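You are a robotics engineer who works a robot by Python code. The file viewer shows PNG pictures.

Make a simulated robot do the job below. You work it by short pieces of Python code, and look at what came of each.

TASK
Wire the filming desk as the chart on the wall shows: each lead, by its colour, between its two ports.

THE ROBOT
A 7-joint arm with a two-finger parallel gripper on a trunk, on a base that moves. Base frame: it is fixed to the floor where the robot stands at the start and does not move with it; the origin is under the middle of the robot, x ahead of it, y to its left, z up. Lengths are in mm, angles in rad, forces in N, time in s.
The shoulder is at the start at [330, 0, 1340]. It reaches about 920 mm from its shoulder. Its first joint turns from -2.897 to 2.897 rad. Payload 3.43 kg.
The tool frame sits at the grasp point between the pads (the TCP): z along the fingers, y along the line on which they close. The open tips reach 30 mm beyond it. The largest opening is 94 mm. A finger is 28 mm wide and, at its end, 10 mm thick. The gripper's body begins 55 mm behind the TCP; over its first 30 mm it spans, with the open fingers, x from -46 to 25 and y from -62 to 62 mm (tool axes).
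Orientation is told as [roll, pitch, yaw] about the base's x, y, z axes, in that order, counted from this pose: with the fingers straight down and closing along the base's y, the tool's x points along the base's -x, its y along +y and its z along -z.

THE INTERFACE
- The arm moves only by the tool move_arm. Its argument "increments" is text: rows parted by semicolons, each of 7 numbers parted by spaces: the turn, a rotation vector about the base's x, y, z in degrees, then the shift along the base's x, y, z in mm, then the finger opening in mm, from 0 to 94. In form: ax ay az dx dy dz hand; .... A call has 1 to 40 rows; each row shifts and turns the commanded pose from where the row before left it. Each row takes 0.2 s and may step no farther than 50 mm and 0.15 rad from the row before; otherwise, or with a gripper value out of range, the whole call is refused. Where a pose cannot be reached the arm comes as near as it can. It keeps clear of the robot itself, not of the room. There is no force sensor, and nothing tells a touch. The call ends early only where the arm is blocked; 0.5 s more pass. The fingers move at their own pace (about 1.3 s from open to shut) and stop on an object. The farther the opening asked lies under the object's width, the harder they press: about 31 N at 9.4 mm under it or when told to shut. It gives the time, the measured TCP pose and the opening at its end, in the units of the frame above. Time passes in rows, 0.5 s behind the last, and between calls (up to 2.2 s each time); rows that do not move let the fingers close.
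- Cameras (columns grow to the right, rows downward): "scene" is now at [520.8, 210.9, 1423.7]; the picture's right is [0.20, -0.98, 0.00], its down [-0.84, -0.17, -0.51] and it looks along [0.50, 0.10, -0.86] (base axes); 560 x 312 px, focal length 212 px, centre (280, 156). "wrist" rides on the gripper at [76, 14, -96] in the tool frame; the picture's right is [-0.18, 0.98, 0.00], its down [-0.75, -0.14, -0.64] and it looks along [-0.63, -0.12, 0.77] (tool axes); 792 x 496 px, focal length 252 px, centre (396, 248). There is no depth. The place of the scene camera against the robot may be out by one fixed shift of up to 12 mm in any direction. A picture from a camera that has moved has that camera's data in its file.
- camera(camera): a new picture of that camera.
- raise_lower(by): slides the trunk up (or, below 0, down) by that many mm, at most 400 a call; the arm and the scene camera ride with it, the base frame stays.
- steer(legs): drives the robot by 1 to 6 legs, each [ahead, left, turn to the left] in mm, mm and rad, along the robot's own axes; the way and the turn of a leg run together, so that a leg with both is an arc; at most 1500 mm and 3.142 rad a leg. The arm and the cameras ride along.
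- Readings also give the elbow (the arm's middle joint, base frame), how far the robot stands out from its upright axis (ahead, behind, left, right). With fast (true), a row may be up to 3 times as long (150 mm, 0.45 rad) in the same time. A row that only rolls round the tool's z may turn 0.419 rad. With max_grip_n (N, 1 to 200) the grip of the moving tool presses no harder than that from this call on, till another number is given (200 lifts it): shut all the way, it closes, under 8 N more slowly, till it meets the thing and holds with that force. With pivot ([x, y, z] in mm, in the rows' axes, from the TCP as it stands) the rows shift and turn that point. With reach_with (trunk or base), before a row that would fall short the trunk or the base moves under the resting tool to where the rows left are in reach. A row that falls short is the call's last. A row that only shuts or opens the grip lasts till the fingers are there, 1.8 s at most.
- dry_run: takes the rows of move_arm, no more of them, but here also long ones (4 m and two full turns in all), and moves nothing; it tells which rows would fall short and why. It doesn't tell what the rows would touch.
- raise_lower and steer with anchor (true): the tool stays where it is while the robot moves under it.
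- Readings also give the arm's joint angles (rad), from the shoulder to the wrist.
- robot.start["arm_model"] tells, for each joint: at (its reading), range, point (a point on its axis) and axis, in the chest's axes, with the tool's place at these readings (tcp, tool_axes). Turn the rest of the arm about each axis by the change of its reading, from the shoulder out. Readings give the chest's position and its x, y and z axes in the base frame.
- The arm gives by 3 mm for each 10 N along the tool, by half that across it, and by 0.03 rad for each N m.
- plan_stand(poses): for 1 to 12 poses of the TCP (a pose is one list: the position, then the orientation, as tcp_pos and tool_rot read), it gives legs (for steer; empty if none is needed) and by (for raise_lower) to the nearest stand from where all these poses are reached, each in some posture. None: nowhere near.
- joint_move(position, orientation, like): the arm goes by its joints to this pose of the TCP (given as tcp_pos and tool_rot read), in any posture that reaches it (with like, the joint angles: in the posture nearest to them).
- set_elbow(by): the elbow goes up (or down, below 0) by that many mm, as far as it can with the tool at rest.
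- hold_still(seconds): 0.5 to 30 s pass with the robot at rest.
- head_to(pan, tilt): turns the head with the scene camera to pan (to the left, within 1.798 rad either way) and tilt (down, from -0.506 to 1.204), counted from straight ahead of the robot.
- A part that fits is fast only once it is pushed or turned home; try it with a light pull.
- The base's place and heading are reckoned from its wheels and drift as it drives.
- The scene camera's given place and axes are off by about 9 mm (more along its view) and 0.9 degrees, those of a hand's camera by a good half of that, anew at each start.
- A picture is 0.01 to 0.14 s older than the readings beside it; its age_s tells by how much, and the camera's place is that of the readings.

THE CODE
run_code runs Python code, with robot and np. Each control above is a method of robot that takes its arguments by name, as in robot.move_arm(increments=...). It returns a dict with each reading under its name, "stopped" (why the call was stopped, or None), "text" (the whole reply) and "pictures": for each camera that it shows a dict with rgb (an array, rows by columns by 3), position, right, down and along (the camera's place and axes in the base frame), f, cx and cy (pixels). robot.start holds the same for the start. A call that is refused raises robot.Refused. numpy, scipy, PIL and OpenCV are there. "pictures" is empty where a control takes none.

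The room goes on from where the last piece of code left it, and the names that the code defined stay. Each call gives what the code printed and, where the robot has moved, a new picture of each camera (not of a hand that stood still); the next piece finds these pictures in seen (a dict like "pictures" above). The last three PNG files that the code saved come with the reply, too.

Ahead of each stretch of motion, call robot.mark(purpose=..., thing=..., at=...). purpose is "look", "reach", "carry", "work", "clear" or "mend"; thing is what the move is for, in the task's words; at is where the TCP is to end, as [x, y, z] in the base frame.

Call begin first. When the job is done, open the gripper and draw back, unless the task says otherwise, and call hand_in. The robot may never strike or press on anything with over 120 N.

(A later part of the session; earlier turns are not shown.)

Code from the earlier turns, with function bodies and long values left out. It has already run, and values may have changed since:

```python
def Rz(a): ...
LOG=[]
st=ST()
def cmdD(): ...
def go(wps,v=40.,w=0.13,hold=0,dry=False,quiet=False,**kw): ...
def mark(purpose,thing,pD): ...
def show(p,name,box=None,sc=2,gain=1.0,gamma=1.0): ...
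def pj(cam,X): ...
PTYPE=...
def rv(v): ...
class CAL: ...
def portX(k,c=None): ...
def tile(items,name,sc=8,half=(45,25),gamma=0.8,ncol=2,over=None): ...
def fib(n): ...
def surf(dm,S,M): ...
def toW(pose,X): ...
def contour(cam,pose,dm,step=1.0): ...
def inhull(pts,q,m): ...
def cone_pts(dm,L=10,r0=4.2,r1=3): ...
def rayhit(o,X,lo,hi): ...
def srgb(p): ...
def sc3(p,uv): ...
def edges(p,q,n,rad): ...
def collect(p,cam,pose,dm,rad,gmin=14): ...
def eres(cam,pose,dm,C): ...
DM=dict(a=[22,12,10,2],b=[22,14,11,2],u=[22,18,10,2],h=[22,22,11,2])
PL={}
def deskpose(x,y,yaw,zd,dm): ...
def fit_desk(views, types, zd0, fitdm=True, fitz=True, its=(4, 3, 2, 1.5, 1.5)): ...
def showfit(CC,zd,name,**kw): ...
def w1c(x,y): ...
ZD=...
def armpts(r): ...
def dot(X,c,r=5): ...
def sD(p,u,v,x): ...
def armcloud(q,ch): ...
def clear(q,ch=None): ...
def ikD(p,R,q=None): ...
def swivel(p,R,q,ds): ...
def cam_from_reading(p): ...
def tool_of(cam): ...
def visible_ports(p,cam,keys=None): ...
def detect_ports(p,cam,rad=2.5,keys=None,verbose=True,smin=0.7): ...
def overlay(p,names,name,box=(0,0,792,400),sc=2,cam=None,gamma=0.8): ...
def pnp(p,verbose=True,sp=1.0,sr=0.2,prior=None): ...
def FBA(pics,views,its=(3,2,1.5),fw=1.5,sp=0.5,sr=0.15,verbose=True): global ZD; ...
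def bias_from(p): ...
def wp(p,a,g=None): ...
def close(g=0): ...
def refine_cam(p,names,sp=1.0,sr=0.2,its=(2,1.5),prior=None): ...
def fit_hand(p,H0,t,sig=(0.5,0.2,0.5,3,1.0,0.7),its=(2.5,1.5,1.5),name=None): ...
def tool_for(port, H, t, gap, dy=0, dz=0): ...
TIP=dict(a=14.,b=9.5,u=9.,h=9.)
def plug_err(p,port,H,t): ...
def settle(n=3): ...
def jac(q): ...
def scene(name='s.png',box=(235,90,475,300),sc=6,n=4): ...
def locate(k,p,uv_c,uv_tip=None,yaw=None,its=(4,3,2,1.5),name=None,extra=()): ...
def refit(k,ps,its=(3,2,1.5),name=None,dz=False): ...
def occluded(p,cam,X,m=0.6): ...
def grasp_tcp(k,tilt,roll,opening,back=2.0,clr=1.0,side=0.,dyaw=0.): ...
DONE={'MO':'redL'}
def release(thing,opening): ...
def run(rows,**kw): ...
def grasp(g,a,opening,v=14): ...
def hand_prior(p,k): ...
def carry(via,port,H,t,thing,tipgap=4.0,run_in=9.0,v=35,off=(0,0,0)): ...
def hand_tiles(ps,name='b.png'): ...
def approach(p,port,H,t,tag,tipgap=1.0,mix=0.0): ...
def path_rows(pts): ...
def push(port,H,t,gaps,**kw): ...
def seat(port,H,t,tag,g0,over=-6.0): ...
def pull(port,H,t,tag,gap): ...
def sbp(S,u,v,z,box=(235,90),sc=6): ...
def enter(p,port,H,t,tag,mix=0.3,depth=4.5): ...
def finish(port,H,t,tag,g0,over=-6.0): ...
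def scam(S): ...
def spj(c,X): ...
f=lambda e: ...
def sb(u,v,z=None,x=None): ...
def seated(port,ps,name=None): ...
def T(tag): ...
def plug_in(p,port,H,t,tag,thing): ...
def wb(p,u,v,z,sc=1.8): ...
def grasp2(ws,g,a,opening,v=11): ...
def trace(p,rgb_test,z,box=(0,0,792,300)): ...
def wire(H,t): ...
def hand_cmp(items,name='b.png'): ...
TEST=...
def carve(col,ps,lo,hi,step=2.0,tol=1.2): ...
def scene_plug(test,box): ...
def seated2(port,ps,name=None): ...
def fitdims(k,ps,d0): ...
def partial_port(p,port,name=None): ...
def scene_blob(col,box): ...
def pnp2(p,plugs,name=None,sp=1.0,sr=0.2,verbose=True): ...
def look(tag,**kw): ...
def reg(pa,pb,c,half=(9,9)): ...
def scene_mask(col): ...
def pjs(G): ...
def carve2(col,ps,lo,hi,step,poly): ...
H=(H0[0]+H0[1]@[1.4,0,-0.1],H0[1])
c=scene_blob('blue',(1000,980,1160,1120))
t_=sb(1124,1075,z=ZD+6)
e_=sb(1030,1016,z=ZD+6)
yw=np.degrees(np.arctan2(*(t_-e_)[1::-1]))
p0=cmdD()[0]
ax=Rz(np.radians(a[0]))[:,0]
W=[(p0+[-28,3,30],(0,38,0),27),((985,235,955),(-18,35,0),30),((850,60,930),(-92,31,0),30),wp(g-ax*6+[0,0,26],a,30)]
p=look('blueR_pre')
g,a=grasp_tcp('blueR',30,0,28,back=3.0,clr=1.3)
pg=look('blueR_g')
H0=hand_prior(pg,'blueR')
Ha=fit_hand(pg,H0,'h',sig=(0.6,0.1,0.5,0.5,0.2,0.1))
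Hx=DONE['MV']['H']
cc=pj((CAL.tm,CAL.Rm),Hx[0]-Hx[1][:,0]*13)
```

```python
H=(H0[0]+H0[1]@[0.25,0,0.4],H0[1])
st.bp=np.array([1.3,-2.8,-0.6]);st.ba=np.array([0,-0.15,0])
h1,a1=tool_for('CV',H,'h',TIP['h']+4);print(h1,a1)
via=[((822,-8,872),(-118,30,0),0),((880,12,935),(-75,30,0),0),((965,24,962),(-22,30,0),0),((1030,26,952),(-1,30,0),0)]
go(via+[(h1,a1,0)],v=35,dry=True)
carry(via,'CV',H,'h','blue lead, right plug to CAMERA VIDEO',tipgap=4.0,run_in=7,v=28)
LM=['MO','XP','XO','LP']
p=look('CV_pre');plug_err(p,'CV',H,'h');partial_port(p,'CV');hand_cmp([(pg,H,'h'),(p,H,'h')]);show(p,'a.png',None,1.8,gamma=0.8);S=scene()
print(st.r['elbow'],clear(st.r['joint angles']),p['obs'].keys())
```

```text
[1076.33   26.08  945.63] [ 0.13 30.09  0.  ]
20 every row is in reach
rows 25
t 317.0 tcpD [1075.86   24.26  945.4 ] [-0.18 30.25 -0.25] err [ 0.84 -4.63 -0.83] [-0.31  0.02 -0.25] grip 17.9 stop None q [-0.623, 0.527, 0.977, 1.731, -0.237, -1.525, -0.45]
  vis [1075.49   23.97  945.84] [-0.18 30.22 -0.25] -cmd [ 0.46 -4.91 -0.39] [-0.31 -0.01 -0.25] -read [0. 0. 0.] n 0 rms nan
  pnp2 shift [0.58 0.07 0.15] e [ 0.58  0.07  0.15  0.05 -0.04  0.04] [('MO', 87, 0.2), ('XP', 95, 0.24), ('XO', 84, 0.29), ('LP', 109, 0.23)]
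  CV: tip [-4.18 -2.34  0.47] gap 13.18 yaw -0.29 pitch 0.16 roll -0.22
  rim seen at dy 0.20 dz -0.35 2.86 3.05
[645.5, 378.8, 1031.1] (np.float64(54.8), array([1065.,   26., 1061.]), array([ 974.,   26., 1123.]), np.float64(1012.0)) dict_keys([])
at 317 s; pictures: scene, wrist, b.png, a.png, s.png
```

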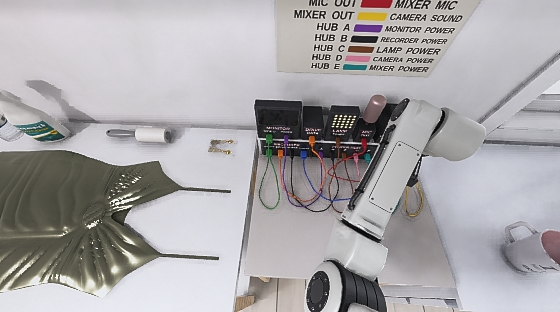

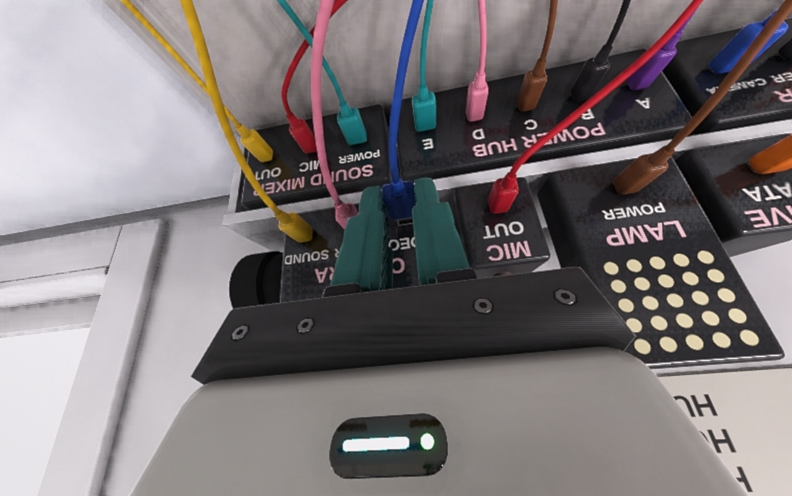

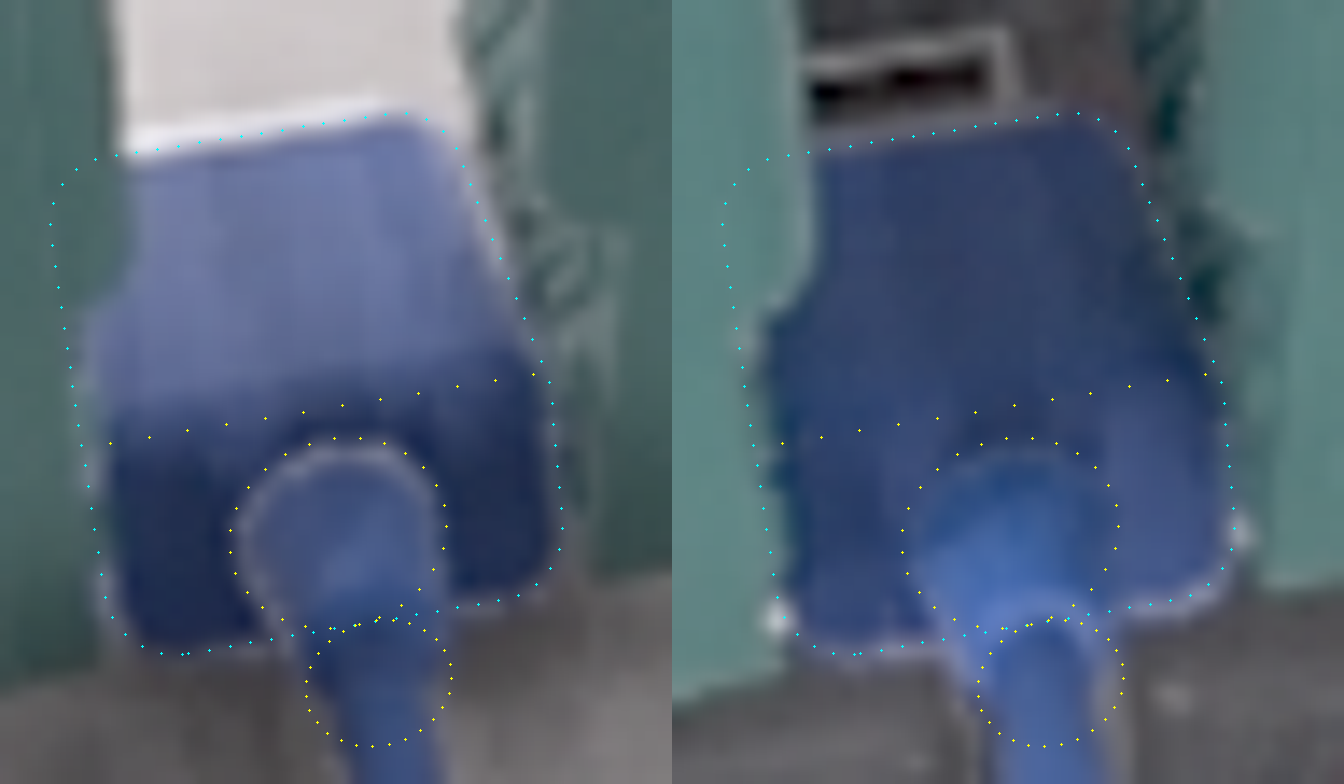

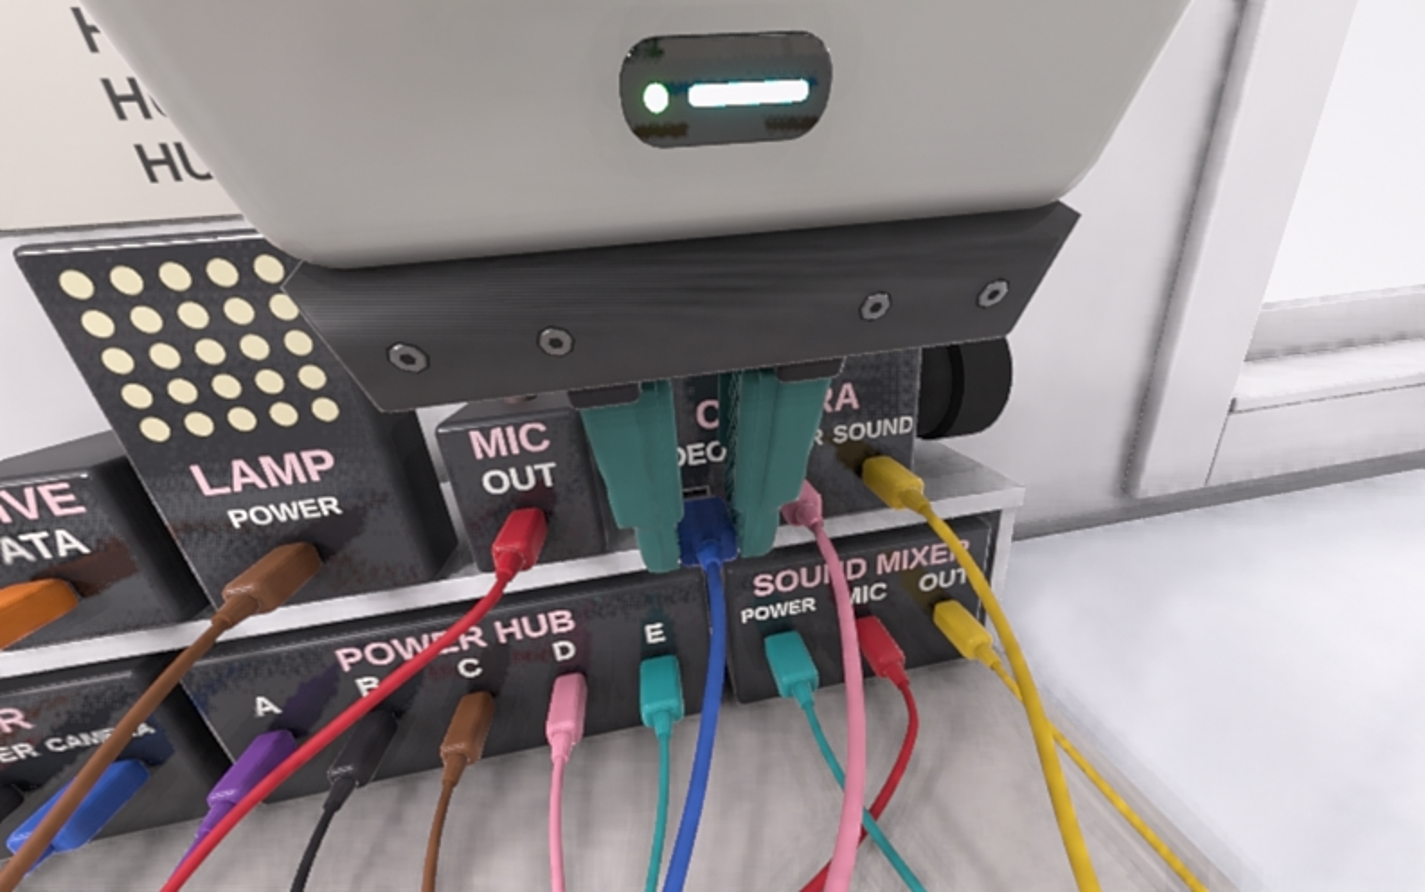

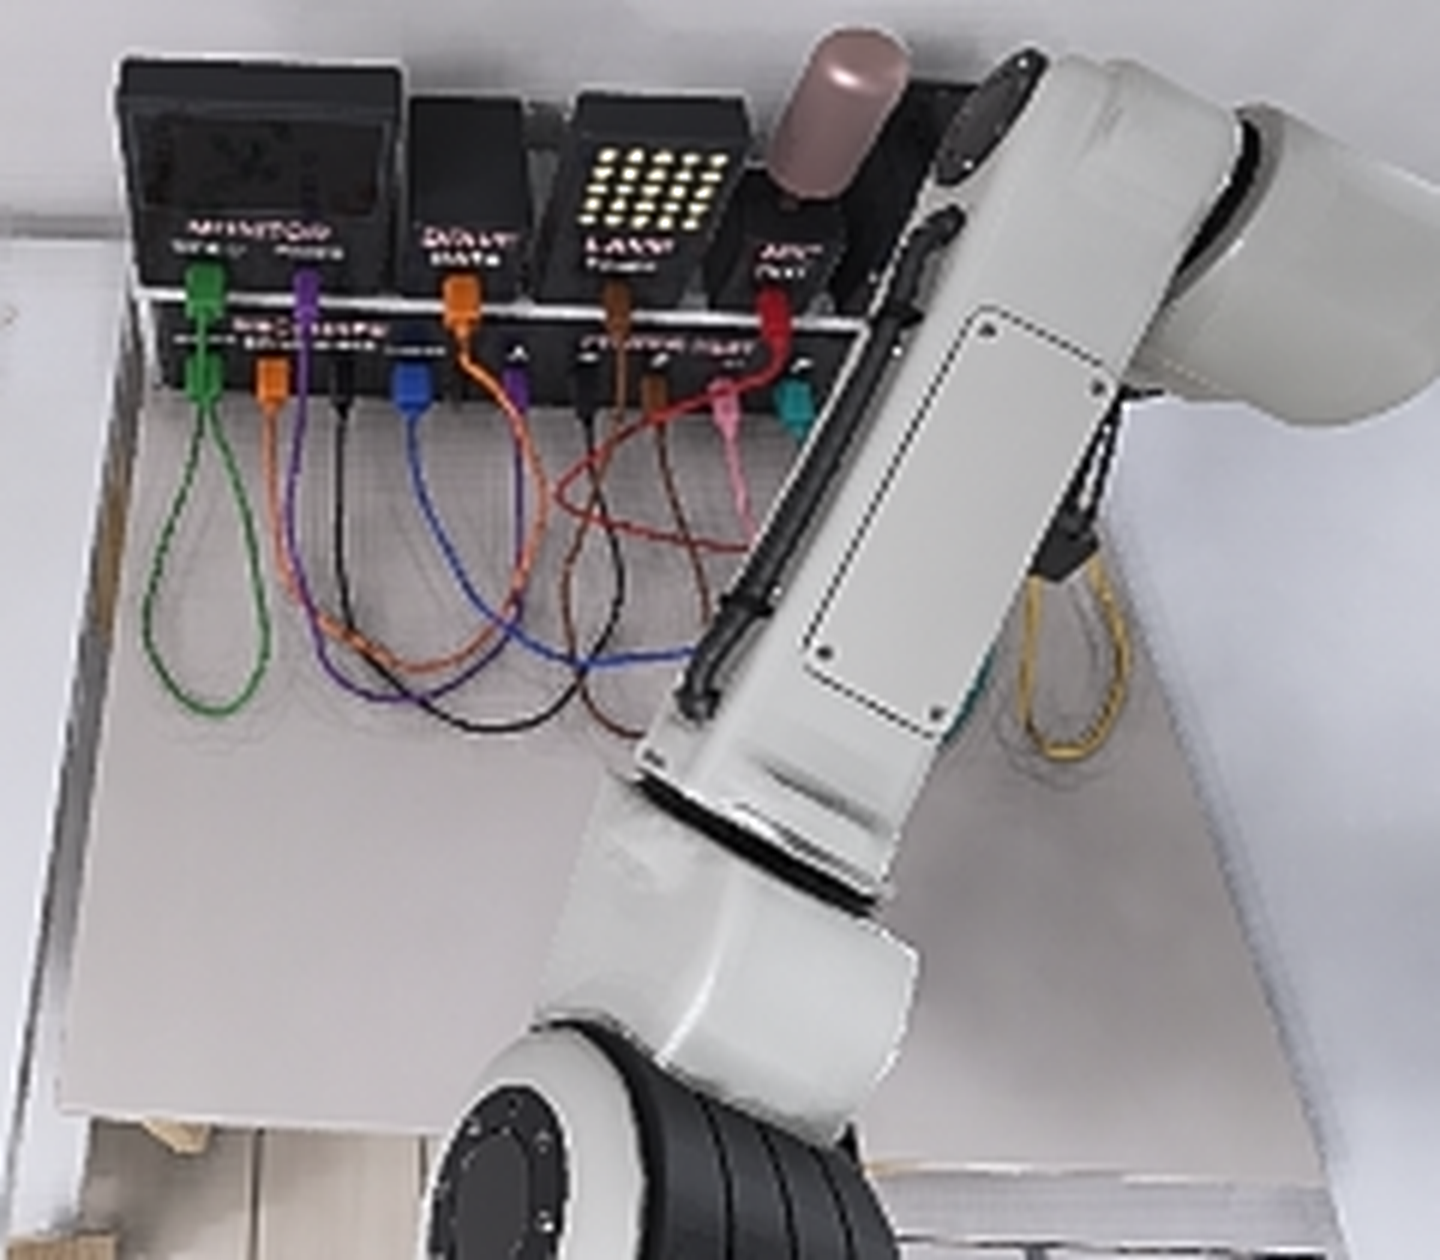

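```python
LM=['MO','XP','HD','HE','CS'];pnp2(p,LM)
plug_in(p,'CV',H,'h','CV','blue lead, right plug into CAMERA VIDEO')
```

```text
pnp2 shift [ 0.32  0.03 -0.09] e [ 0.9   0.1   0.06  0.04 -0.07  0.  ] [('MO', 88, 0.26), ('XP', 94, 0.21), ('HD', 91, 0.14), ('HE', 100, 0.22), ('CS', 82, 0.24)]
  CV: tip [-3.85 -2.34  0.39] gap 12.85 yaw -0.31 pitch 0.18 roll -0.23
t 317.7 tcpD [1078.64   25.55  944.4 ] [ 0.34 30.2   0.25] err [ 1.15 -4.64 -1.65] [-0.1   0.14  0.02] grip 17.9 stop None q [-0.628, 0.546, 0.998, 1.723, -0.241, -1.525, -0.471]
  vis [1078.46   25.93  944.6 ] [ 0.3  30.19  0.31] -cmd [ 0.98 -4.27 -1.45] [-0.14  0.13  0.08] -read [0. 0. 0.] n 0 rms nan
  pnp2 shift [-0.3  -0.45  0.29] e [-0.3  -0.45  0.29 -0.03 -0.04  0.01] [('MO', 88, 0.19), ('XP', 96, 0.19), ('HD', 91, 0.14), ('HE', 100, 0.21), ('CS', 84, 0.21)]
  CV: tip [-2.1  -0.34 -0.65] gap 11.10 yaw 0.18 pitch 0.13 roll 0.29
  CV: tip [-2.1  -0.34 -0.65] gap 11.10 yaw 0.18 pitch 0.13 roll 0.29
t 319.0 tcpD [1083.28   26.51  945.  ] [ 0.25 29.16  0.3 ] err [-0.67 -4.13 -1.57] [-0.07 -0.81  0.28] grip 17.6 stop None q [-0.607, 0.567, 0.979, 1.691, -0.262, -1.532, -0.469]
  vis [1083.36   26.51  945.59] [ 0.21 29.15  0.2 ] -cmd [-0.59 -4.13 -0.97] [-0.11 -0.82  0.18] -read [0. 0. 0.] n 0 rms nan
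  pnp2 shift [0.27 0.02 0.47] e [ 0.27  0.02  0.47  0.05 -0.05  0.03] [('MO', 91, 0.19), ('XP', 98, 0.2), ('HD', 94, 0.14), ('HE', 102, 0.19), ('CS', 89, 0.21)]
  CV: tip [ 2.84  0.61 -0.18] gap 6.16 yaw 0.10 pitch -0.91 roll 0.22
t 320.1 tcpD [1089.46   27.41  945.6 ] [ 0.37 28.76 -0.1 ] err [-4.99 -3.25 -0.97] [ 0.05 -1.21 -0.12] grip 17.6 stop None q [-0.585, 0.585, 0.963, 1.658, -0.274, -1.522, -0.471]
  vis [1089.91   26.58  945.7 ] [ 0.34 28.76 -0.1 ] -cmd [-4.54 -4.09 -0.87] [ 0.02 -1.21 -0.13] -read [0. 0. 0.] n 0 rms nan
  pnp2 shift [ 0.53 -0.5   0.52] e [ 0.53 -0.5   0.52  0.06 -0.06  0.02] [('MO', 97, 0.2), ('XP', 103, 0.27), ('HD', 99, 0.15), ('HE', 107, 0.22), ('CS', 94, 0.18)]
  CV: tip [ 9.45  0.06 -0.28] gap -0.45 yaw 0.21 pitch -1.29 roll -0.07
t 320.8 tcpD [1089.04   27.4   945.1 ] [ 0.31 29.79  0.  ] err [ 1.84 -3.24 -1.47] [-0.   -0.18 -0.02] grip 17.6 stop None q [-0.597, 0.571, 0.969, 1.674, -0.262, -1.511, -0.469]
  vis [1089.21   26.83  945.1 ] [ 0.33 29.8  -0.07] -cmd [ 2.01 -3.81 -1.47] [ 0.02 -0.17 -0.09] -read [0. 0. 0.] n 0 rms nan
  pnp2 shift [ 0.6  -0.79  0.6 ] e [ 0.6  -0.79  0.6  -0.01 -0.04  0.03] [('MO', 97, 0.2), ('XP', 104, 0.23), ('HD', 100, 0.14), ('HE', 108, 0.25), ('CS', 94, 0.19)]
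  CV: tip [ 9.34  0.03 -0.11] gap -0.34 yaw 0.22 pitch -0.26 roll -0.08
at 321 s; pictures: scene, wrist, b.png
```

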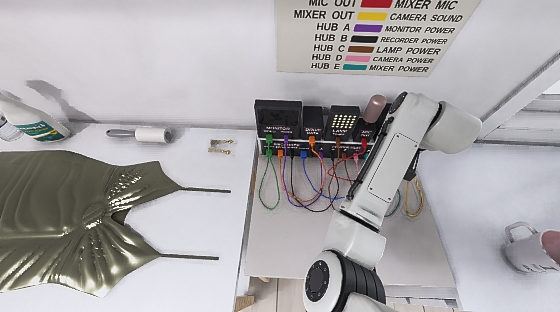

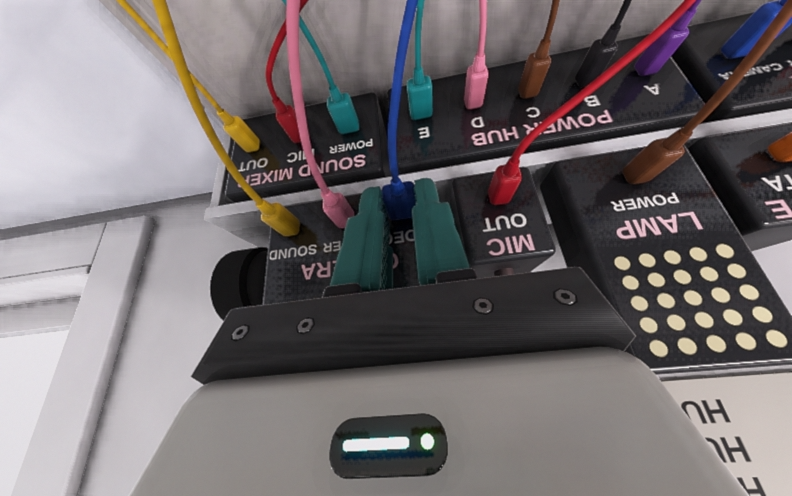

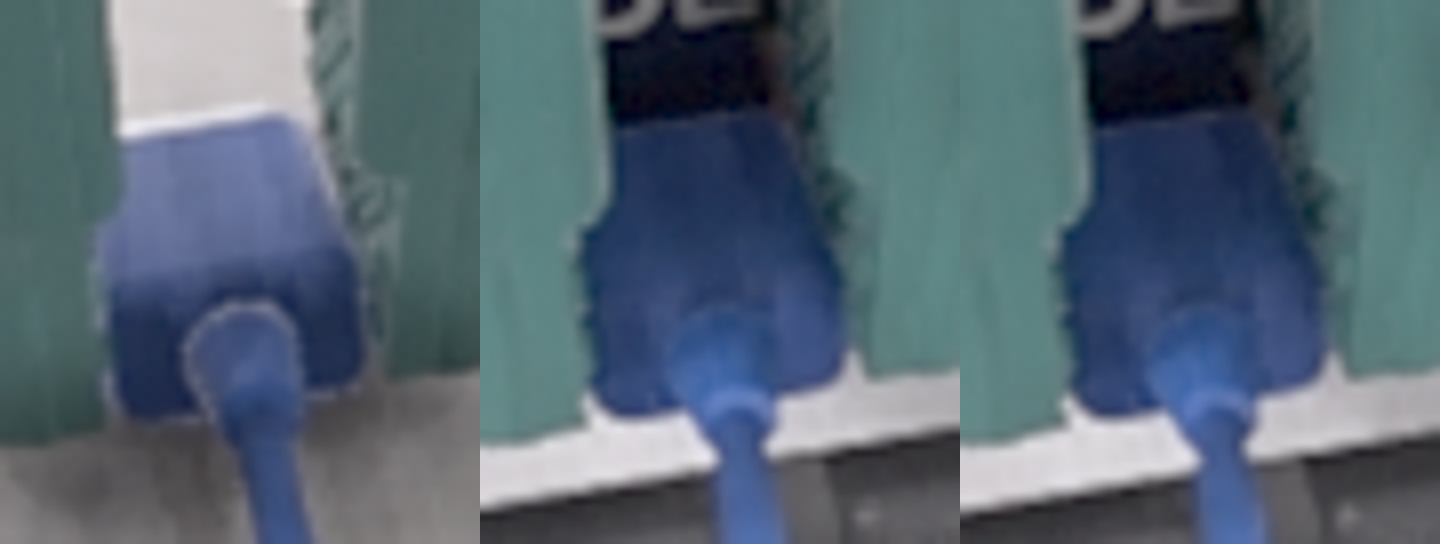

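```python
print(cmdD())
```

```text
(array([1087.2 ,   30.65,  946.57]), array([[-0.87, -0.01,  0.5 ],
       [-0.  ,  1.  ,  0.  ],
       [-0.5 ,  0.  , -0.87]]))
at 321 s; pictures: none, as the robot has not moved
```

```python
release('blue lead, right plug',27)
p0=cmdD()[0]
end=np.array([940,140,1030.])
mark('clear','blue lead, right plug',end)
wps=[(p0+[-22,0,28],(0,30,0),27),(p0+[-65,15,62],(0,30,0),40),(end,(0,30,0),80)]
go(wps,dry=True)
go(wps)
LM=[]
p=look('final')
show(p,'a.png',None,1.8,gamma=0.8)
S=scene()
```

```text
t 321.6 tcpD [1089.21   27.67  945.8 ] [ 0.17 29.74 -0.15] err [ 2.01 -2.97 -0.77] [-0.15 -0.23 -0.17] grip 26.7 stop None q [-0.595, 0.572, 0.967, 1.674, -0.262, -1.513, -0.469]
7 every row is in reach
t 323.5 tcpD [ 943.06  136.49 1030.7 ] [-0.23 29.85 -0.35] err [ 3.06 -3.51  0.7 ] [-0.23 -0.15 -0.35] grip 80.3 stop None q [-1.255, 0.337, 1.164, 2.313, -0.346, -1.883, -0.175]
  vis [ 942.91  135.18 1030.71] [-0.29 29.88 -0.3 ] -cmd [ 2.91 -4.82  0.71] [-0.29 -0.12 -0.3 ] -read [0. 0. 0.] n 0 rms nan
at 323 s; pictures: scene, wrist, a.png, s.png
```

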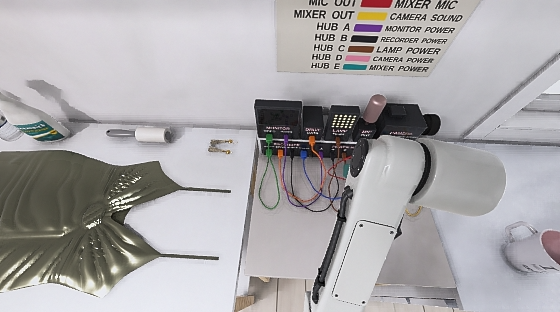

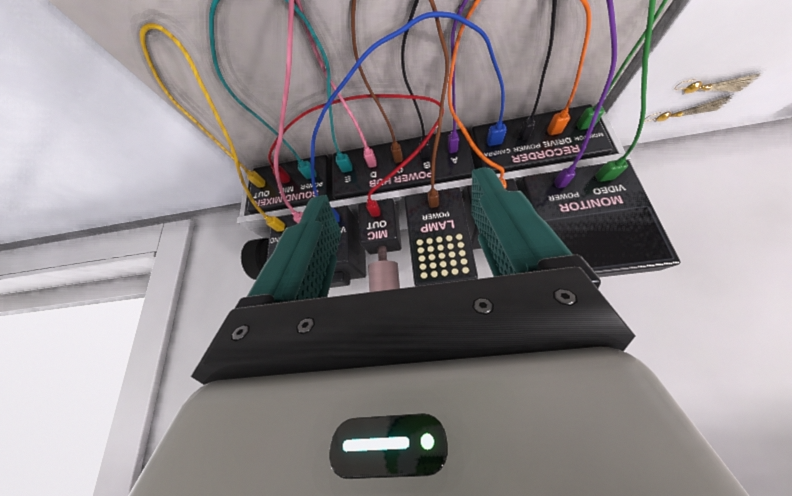

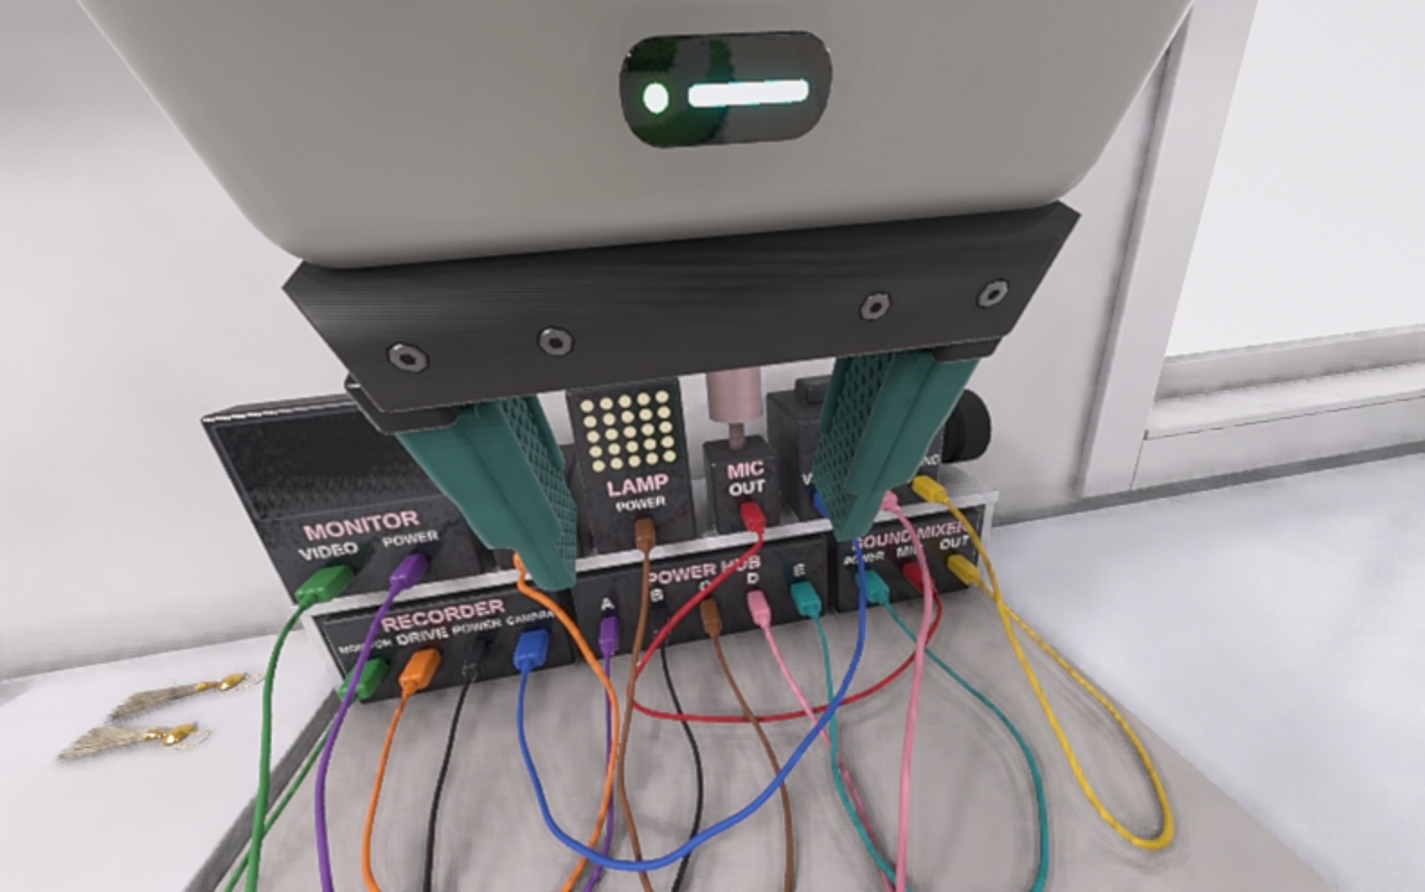

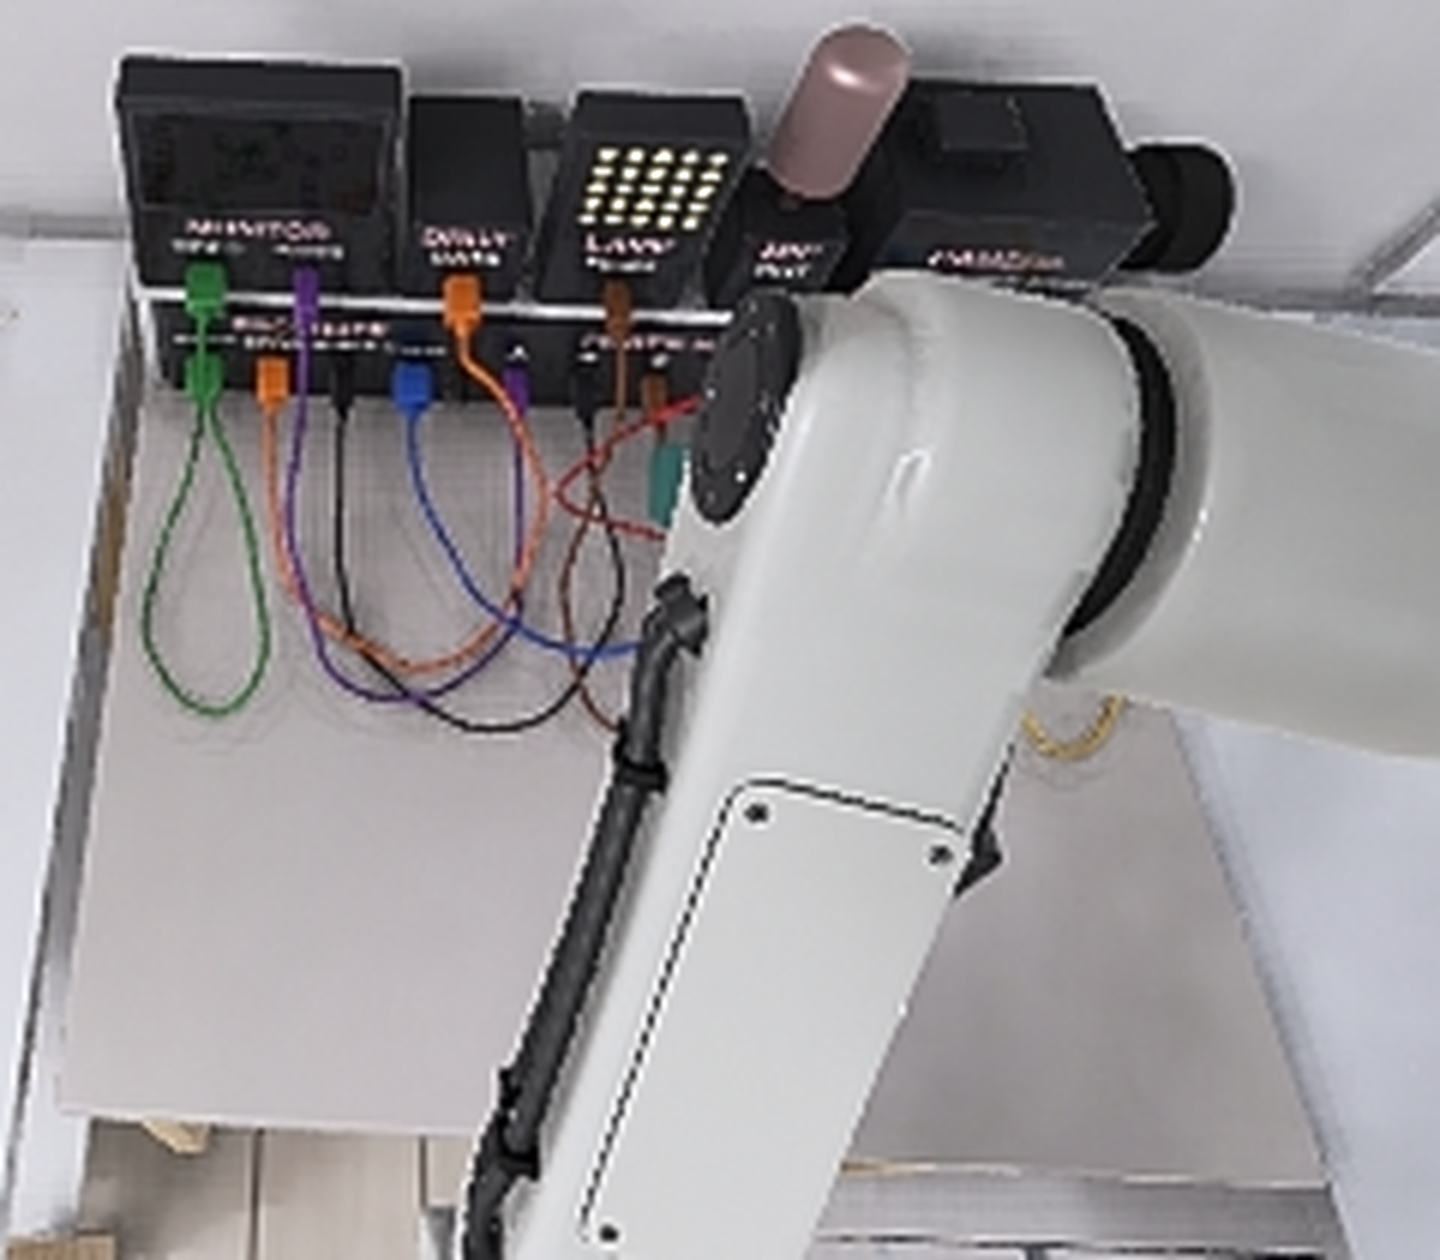

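```python
LM=['MO','XP','HD','HE','CS','XO','RD','MP','HA','LP']
pnp2(p,LM)
for port in ['MV','MP','RM','RD','RC','HA','HC','HD','HE','XP','XO','CS','MO','LP']:
    try: seated2(port,[p])
    except Exception as e: print(port,e)
from PIL import Image
im=Image.fromarray(p['rgb']).rotate(180)
W,H=im.size
a=im.crop((120,250,350,410)).resize((230*6,160*6),Image.LANCZOS)
b=im.crop((330,240,570,380)).resize((240*6,140*6),Image.LANCZOS)
g=lambda x:Image.fromarray((255*(np.asarray(x)/255.)**0.6).astype(np.uint8))
g(a).save('a.png');g(b).save('b.png')
```

```text
pnp2 shift [-0.76 -0.48  0.02] e [-0.76 -0.48  0.02 -0.15 -0.03 -0.06] [('MO', 39, 0.27), ('XP', 43, 0.16), ('HD', 40, 0.11), ('HE', 48, 0.11), ('CS', 23, 0.3), ('XO', 43, 0.13), ('RD', 60, 0.13), ('MP', 51, 0.28), ('HA', 42, 0.16), ('LP', 39, 0.18)]
MV dx 0.57 [ 0.57  0.05  0.08 -1.34  0.3   0.06  0.52] [(67, 0.21)]
MP dx 0.84 [ 0.84 -0.03 -0.03 -1.04 -0.02  0.3   0.33] [(49, 0.23)]
RM dx 0.31 [ 0.3  -0.04 -0.04 -1.15 -0.4   0.08  0.54] [(60, 0.33)]
RD dx 0.06 [ 0.07  0.11  0.07 -0.33 -0.04 -0.02  0.72] [(60, 0.12)]
RC dx 0.10 [ 0.1  -0.07 -0.03 -0.19 -0.    0.19  0.6 ] [(60, 0.12)]
HA dx 0.11 [ 0.11  0.01  0.   -1.85 -0.06  0.04  0.6 ] [(40, 0.14)]
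HC dx 3.90 [ 3.89  0.04  0.    1.32 -0.04  0.04  0.41] [(38, 0.35)]
HD dx 0.09 [ 0.09 -0.    0.    1.07  0.01  0.03  0.58] [(39, 0.1)]
HE dx 0.31 [ 0.31  0.07 -0.02  0.09 -0.05 -0.23  0.64] [(48, 0.11)]
XP dx 0.26 [ 0.26 -0.09  0.05 -0.76  0.2   0.34  0.8 ] [(43, 0.16)]
XO dx 0.15 [ 0.15  0.02 -0.02  0.12 -0.16 -0.22  0.74] [(45, 0.13)]
CS dx 1.10 [ 1.1   0.02 -0.02 -0.12 -0.26 -0.24  0.64] [(22, 0.36)]
MO dx 0.88 [ 0.87  0.07 -0.02  2.1   0.16  0.19  0.56] [(37, 0.17)]
LP dx 0.37 [ 0.36 -0.13 -0.01 -3.57  0.01  0.08  0.61] [(39, 0.15)]
at 323 s; pictures: a.png, b.png
```

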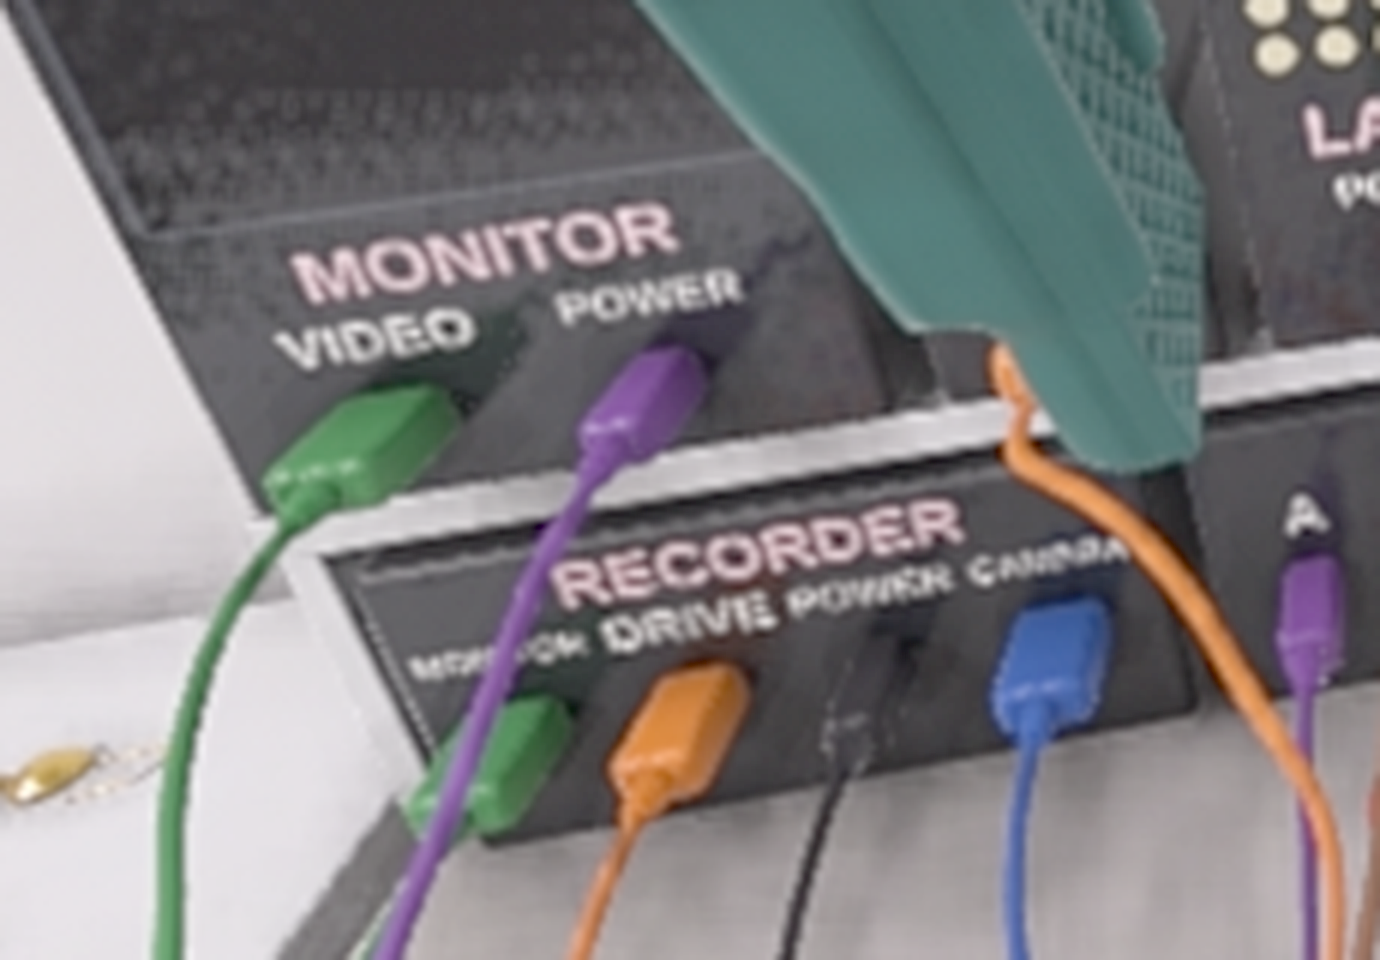

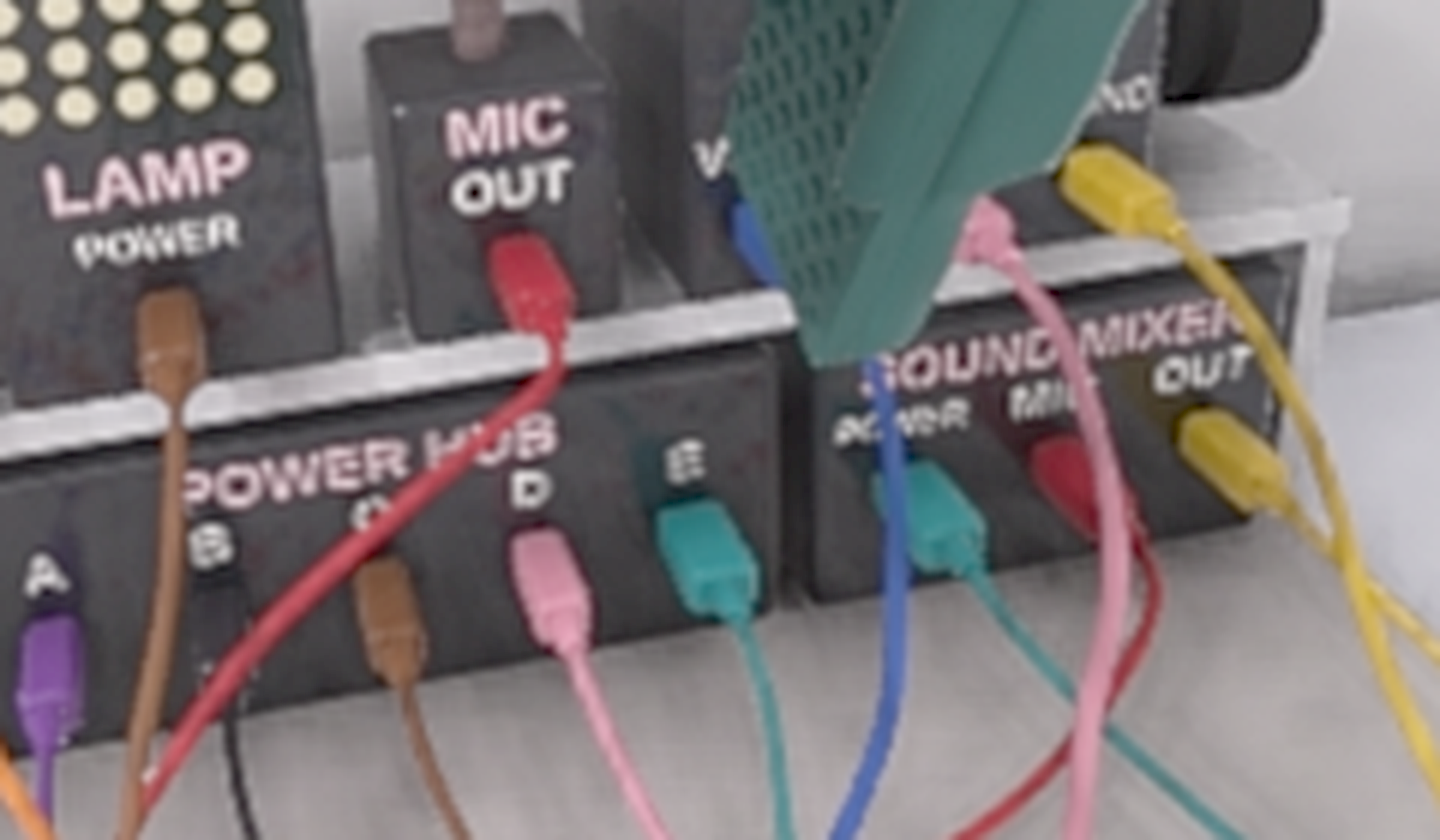

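```python
N=Rz(-CAL.sl)
def nom(port): 
    X=portX(port);return (X+N@np.array([-13,0,0]),N)
ports=['HC','HB','RP','DD','CV','CP','XM','HD']
tile([(p,pj(p['cam'],nom(k)[0])) for k in ports],'a.png',sc=9,half=(20,20),ncol=4,over=[[(contour(p['cam'],nom(k),DM[PTYPE[k]],1)[2],(0,255,255))] for k in ports],gamma=0.5)
sc_=robot.camera(camera='scene')['pictures']['scene']
im=Image.fromarray(sc_['rgb'])
im.crop((260,0,490,85)).resize((230*6,85*6),Image.LANCZOS).save('b.png')
g(im.crop((255,120,365,175)).resize((110*12,55*12),Image.LANCZOS)).save('c.png')
```

```text
at 323 s; pictures: a.png, b.png, c.png
```

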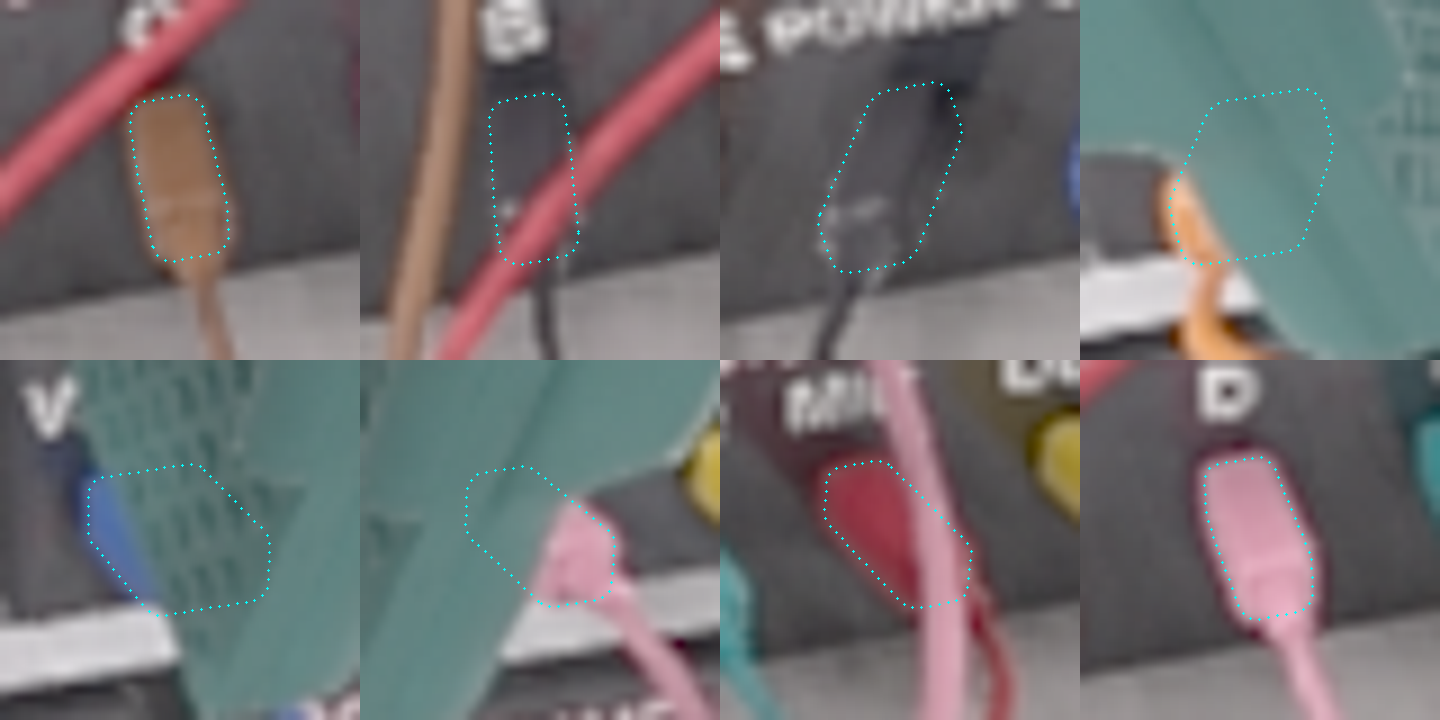

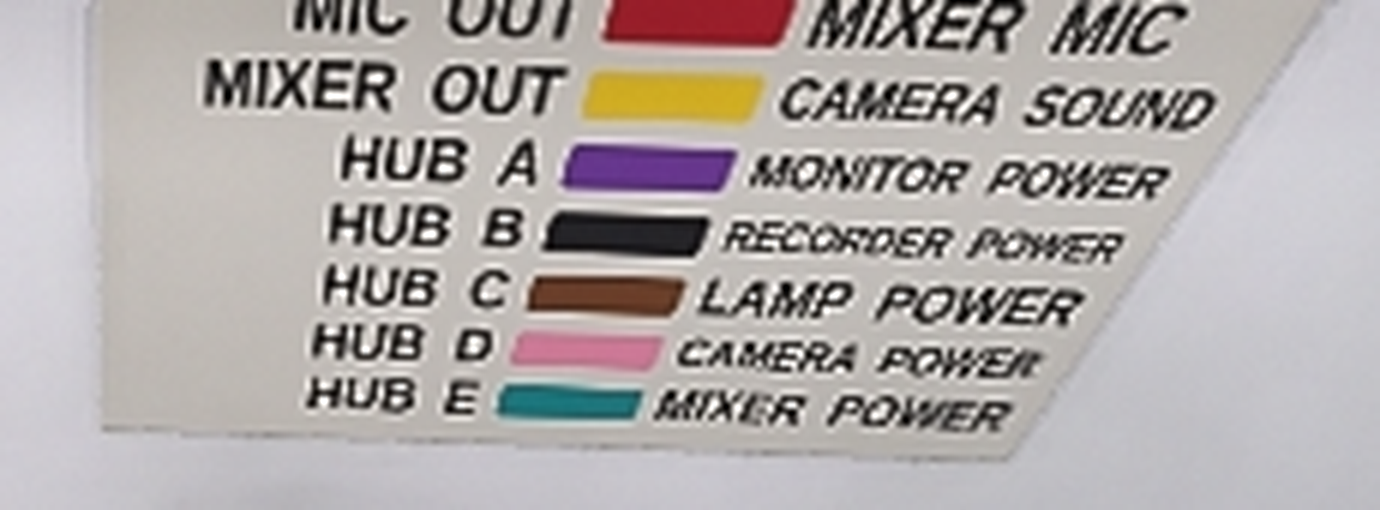

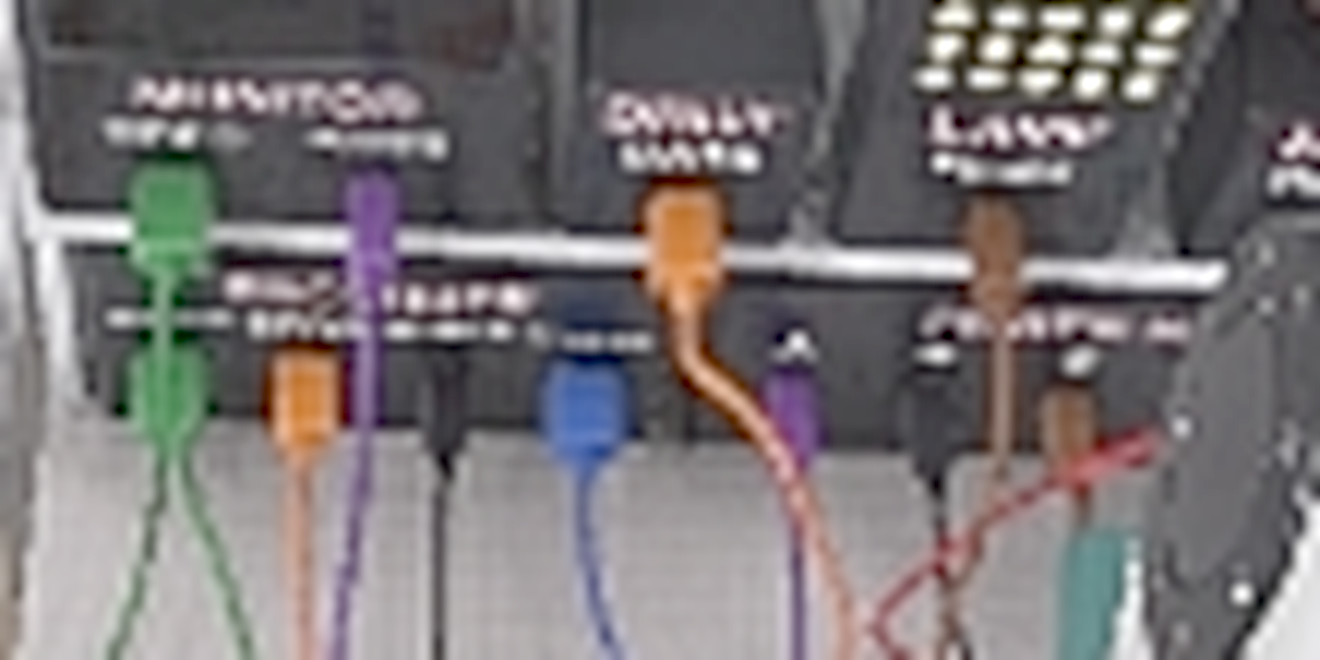

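```python
tags=[q['tag'] for q in LOG];print(tags[-45:])
sel=[T(t) for t in ['blueR_pre','CV_pre','CV_near','CV_in','CV_pull','RC_pull']]+[q for q in LOG[-45:-14] if q['tag'].endswith('_pre')][-6:]
print([q['tag'] for q in sel])
tile([(q,pj(q['cam'],nom('DD')[0])) for q in sel],'a.png',sc=6,half=(30,30),ncol=4,over=[[(contour(q['cam'],nom('DD'),DM[PTYPE['DD']],1)[2],(0,255,255))] for q in sel],gamma=0.6)
for q in sel:
    try:
        print(q['tag'],end=' ');seated2('DD',[q])
    except Exception as e: print(e)
```

```text
['greenR_g', 'MV_pre', 'MV_in', 'MV_home', 'MV_pull', 'yellowR_pre', 'yellowR_g', 'XO_pre', 'XO_near', 'XO_in', 'XO_home', 'XO_pull', 'yellowL_pre', 'yellowL_g', 'CS_pre', 'CS_in', 'CS_home', 'CS_pull', 'brownR_pre', 'brownR_g', 'HC_pre', 'HC_in', 'HC_home', 'HC_pull', 'brownL_pre', 'brownL_g', 'LP_pre', 'LP_in', 'LP_home', 'LP_pull', 'blueL_pre', 'blueL_g', 'RC_pre', 'RC_near', 'RC_in', 'RC_home', 'RC_pull', 'blueR_pre', 'blueR_g', 'CV_pre', 'CV_near', 'CV_in', 'CV_home', 'CV_pull', 'final']
['blueR_pre', 'CV_pre', 'CV_near', 'CV_in', 'CV_pull', 'RC_pull', 'CS_pre', 'brownR_pre', 'HC_pre', 'brownL_pre', 'LP_pre', 'blueL_pre']
blueR_pre numpy/_core/_methods.py:222: RuntimeWarning: Degrees of freedom <= 0 for slice
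  ret = _var(a, axis=axis, dtype=dtype, out=out, ddof=ddof,
numpy/_core/_methods.py:180: RuntimeWarning: invalid value encountered in divide
  arrmean = um.true_divide(arrmean, div, out=arrmean,
numpy/_core/_methods.py:214: RuntimeWarning: invalid value encountered in scalar divide
  ret = ret.dtype.type(ret / rcount)
DD dx 0.00 [0. 0. 0. 0. 0. 0. 0.] [(0, nan)]
CV_pre DD dx 0.26 [ 0.25  0.03  0.15 -1.21 -0.17  0.1   0.43] [(95, 0.13)]
CV_near DD dx 0.33 [ 0.32  0.03  0.16 -0.52 -0.19  0.12  0.37] [(101, 0.2)]
CV_in DD dx 0.38 [ 0.37  0.03  0.11 -0.78 -0.3   0.08  0.35] [(85, 0.19)]
CV_pull DD dx 1.05 [ 1.05 -0.02 -0.07 -2.01 -0.58 -0.08 -0.01] [(54, 0.3)]
RC_pull DD dx 0.00 [0. 0. 0. 0. 0. 0. 0.] [(0, nan)]
CS_pre DD dx 0.00 [0. 0. 0. 0. 0. 0. 0.] [(0, nan)]
brownR_pre DD dx 0.52 [ 0.51 -0.01  0.02  5.35 -1.14 -2.57  0.22] [(90, 0.54)]
HC_pre DD dx 0.04 [ 0.04 -0.    0.01 -0.72 -0.53 -0.09  0.43] [(69, 0.24)]
brownL_pre DD dx 0.00 [0. 0. 0. 0. 0. 0. 0.] [(0, nan)]
LP_pre DD dx 0.24 [ 0.22  0.04  0.06 -1.88  0.01 -0.15  0.45] [(107, 0.22)]
blueL_pre DD dx 0.00 [0. 0. 0. 0. 0. 0. 0.] [(0, nan)]
at 323 s; pictures: a.png
```

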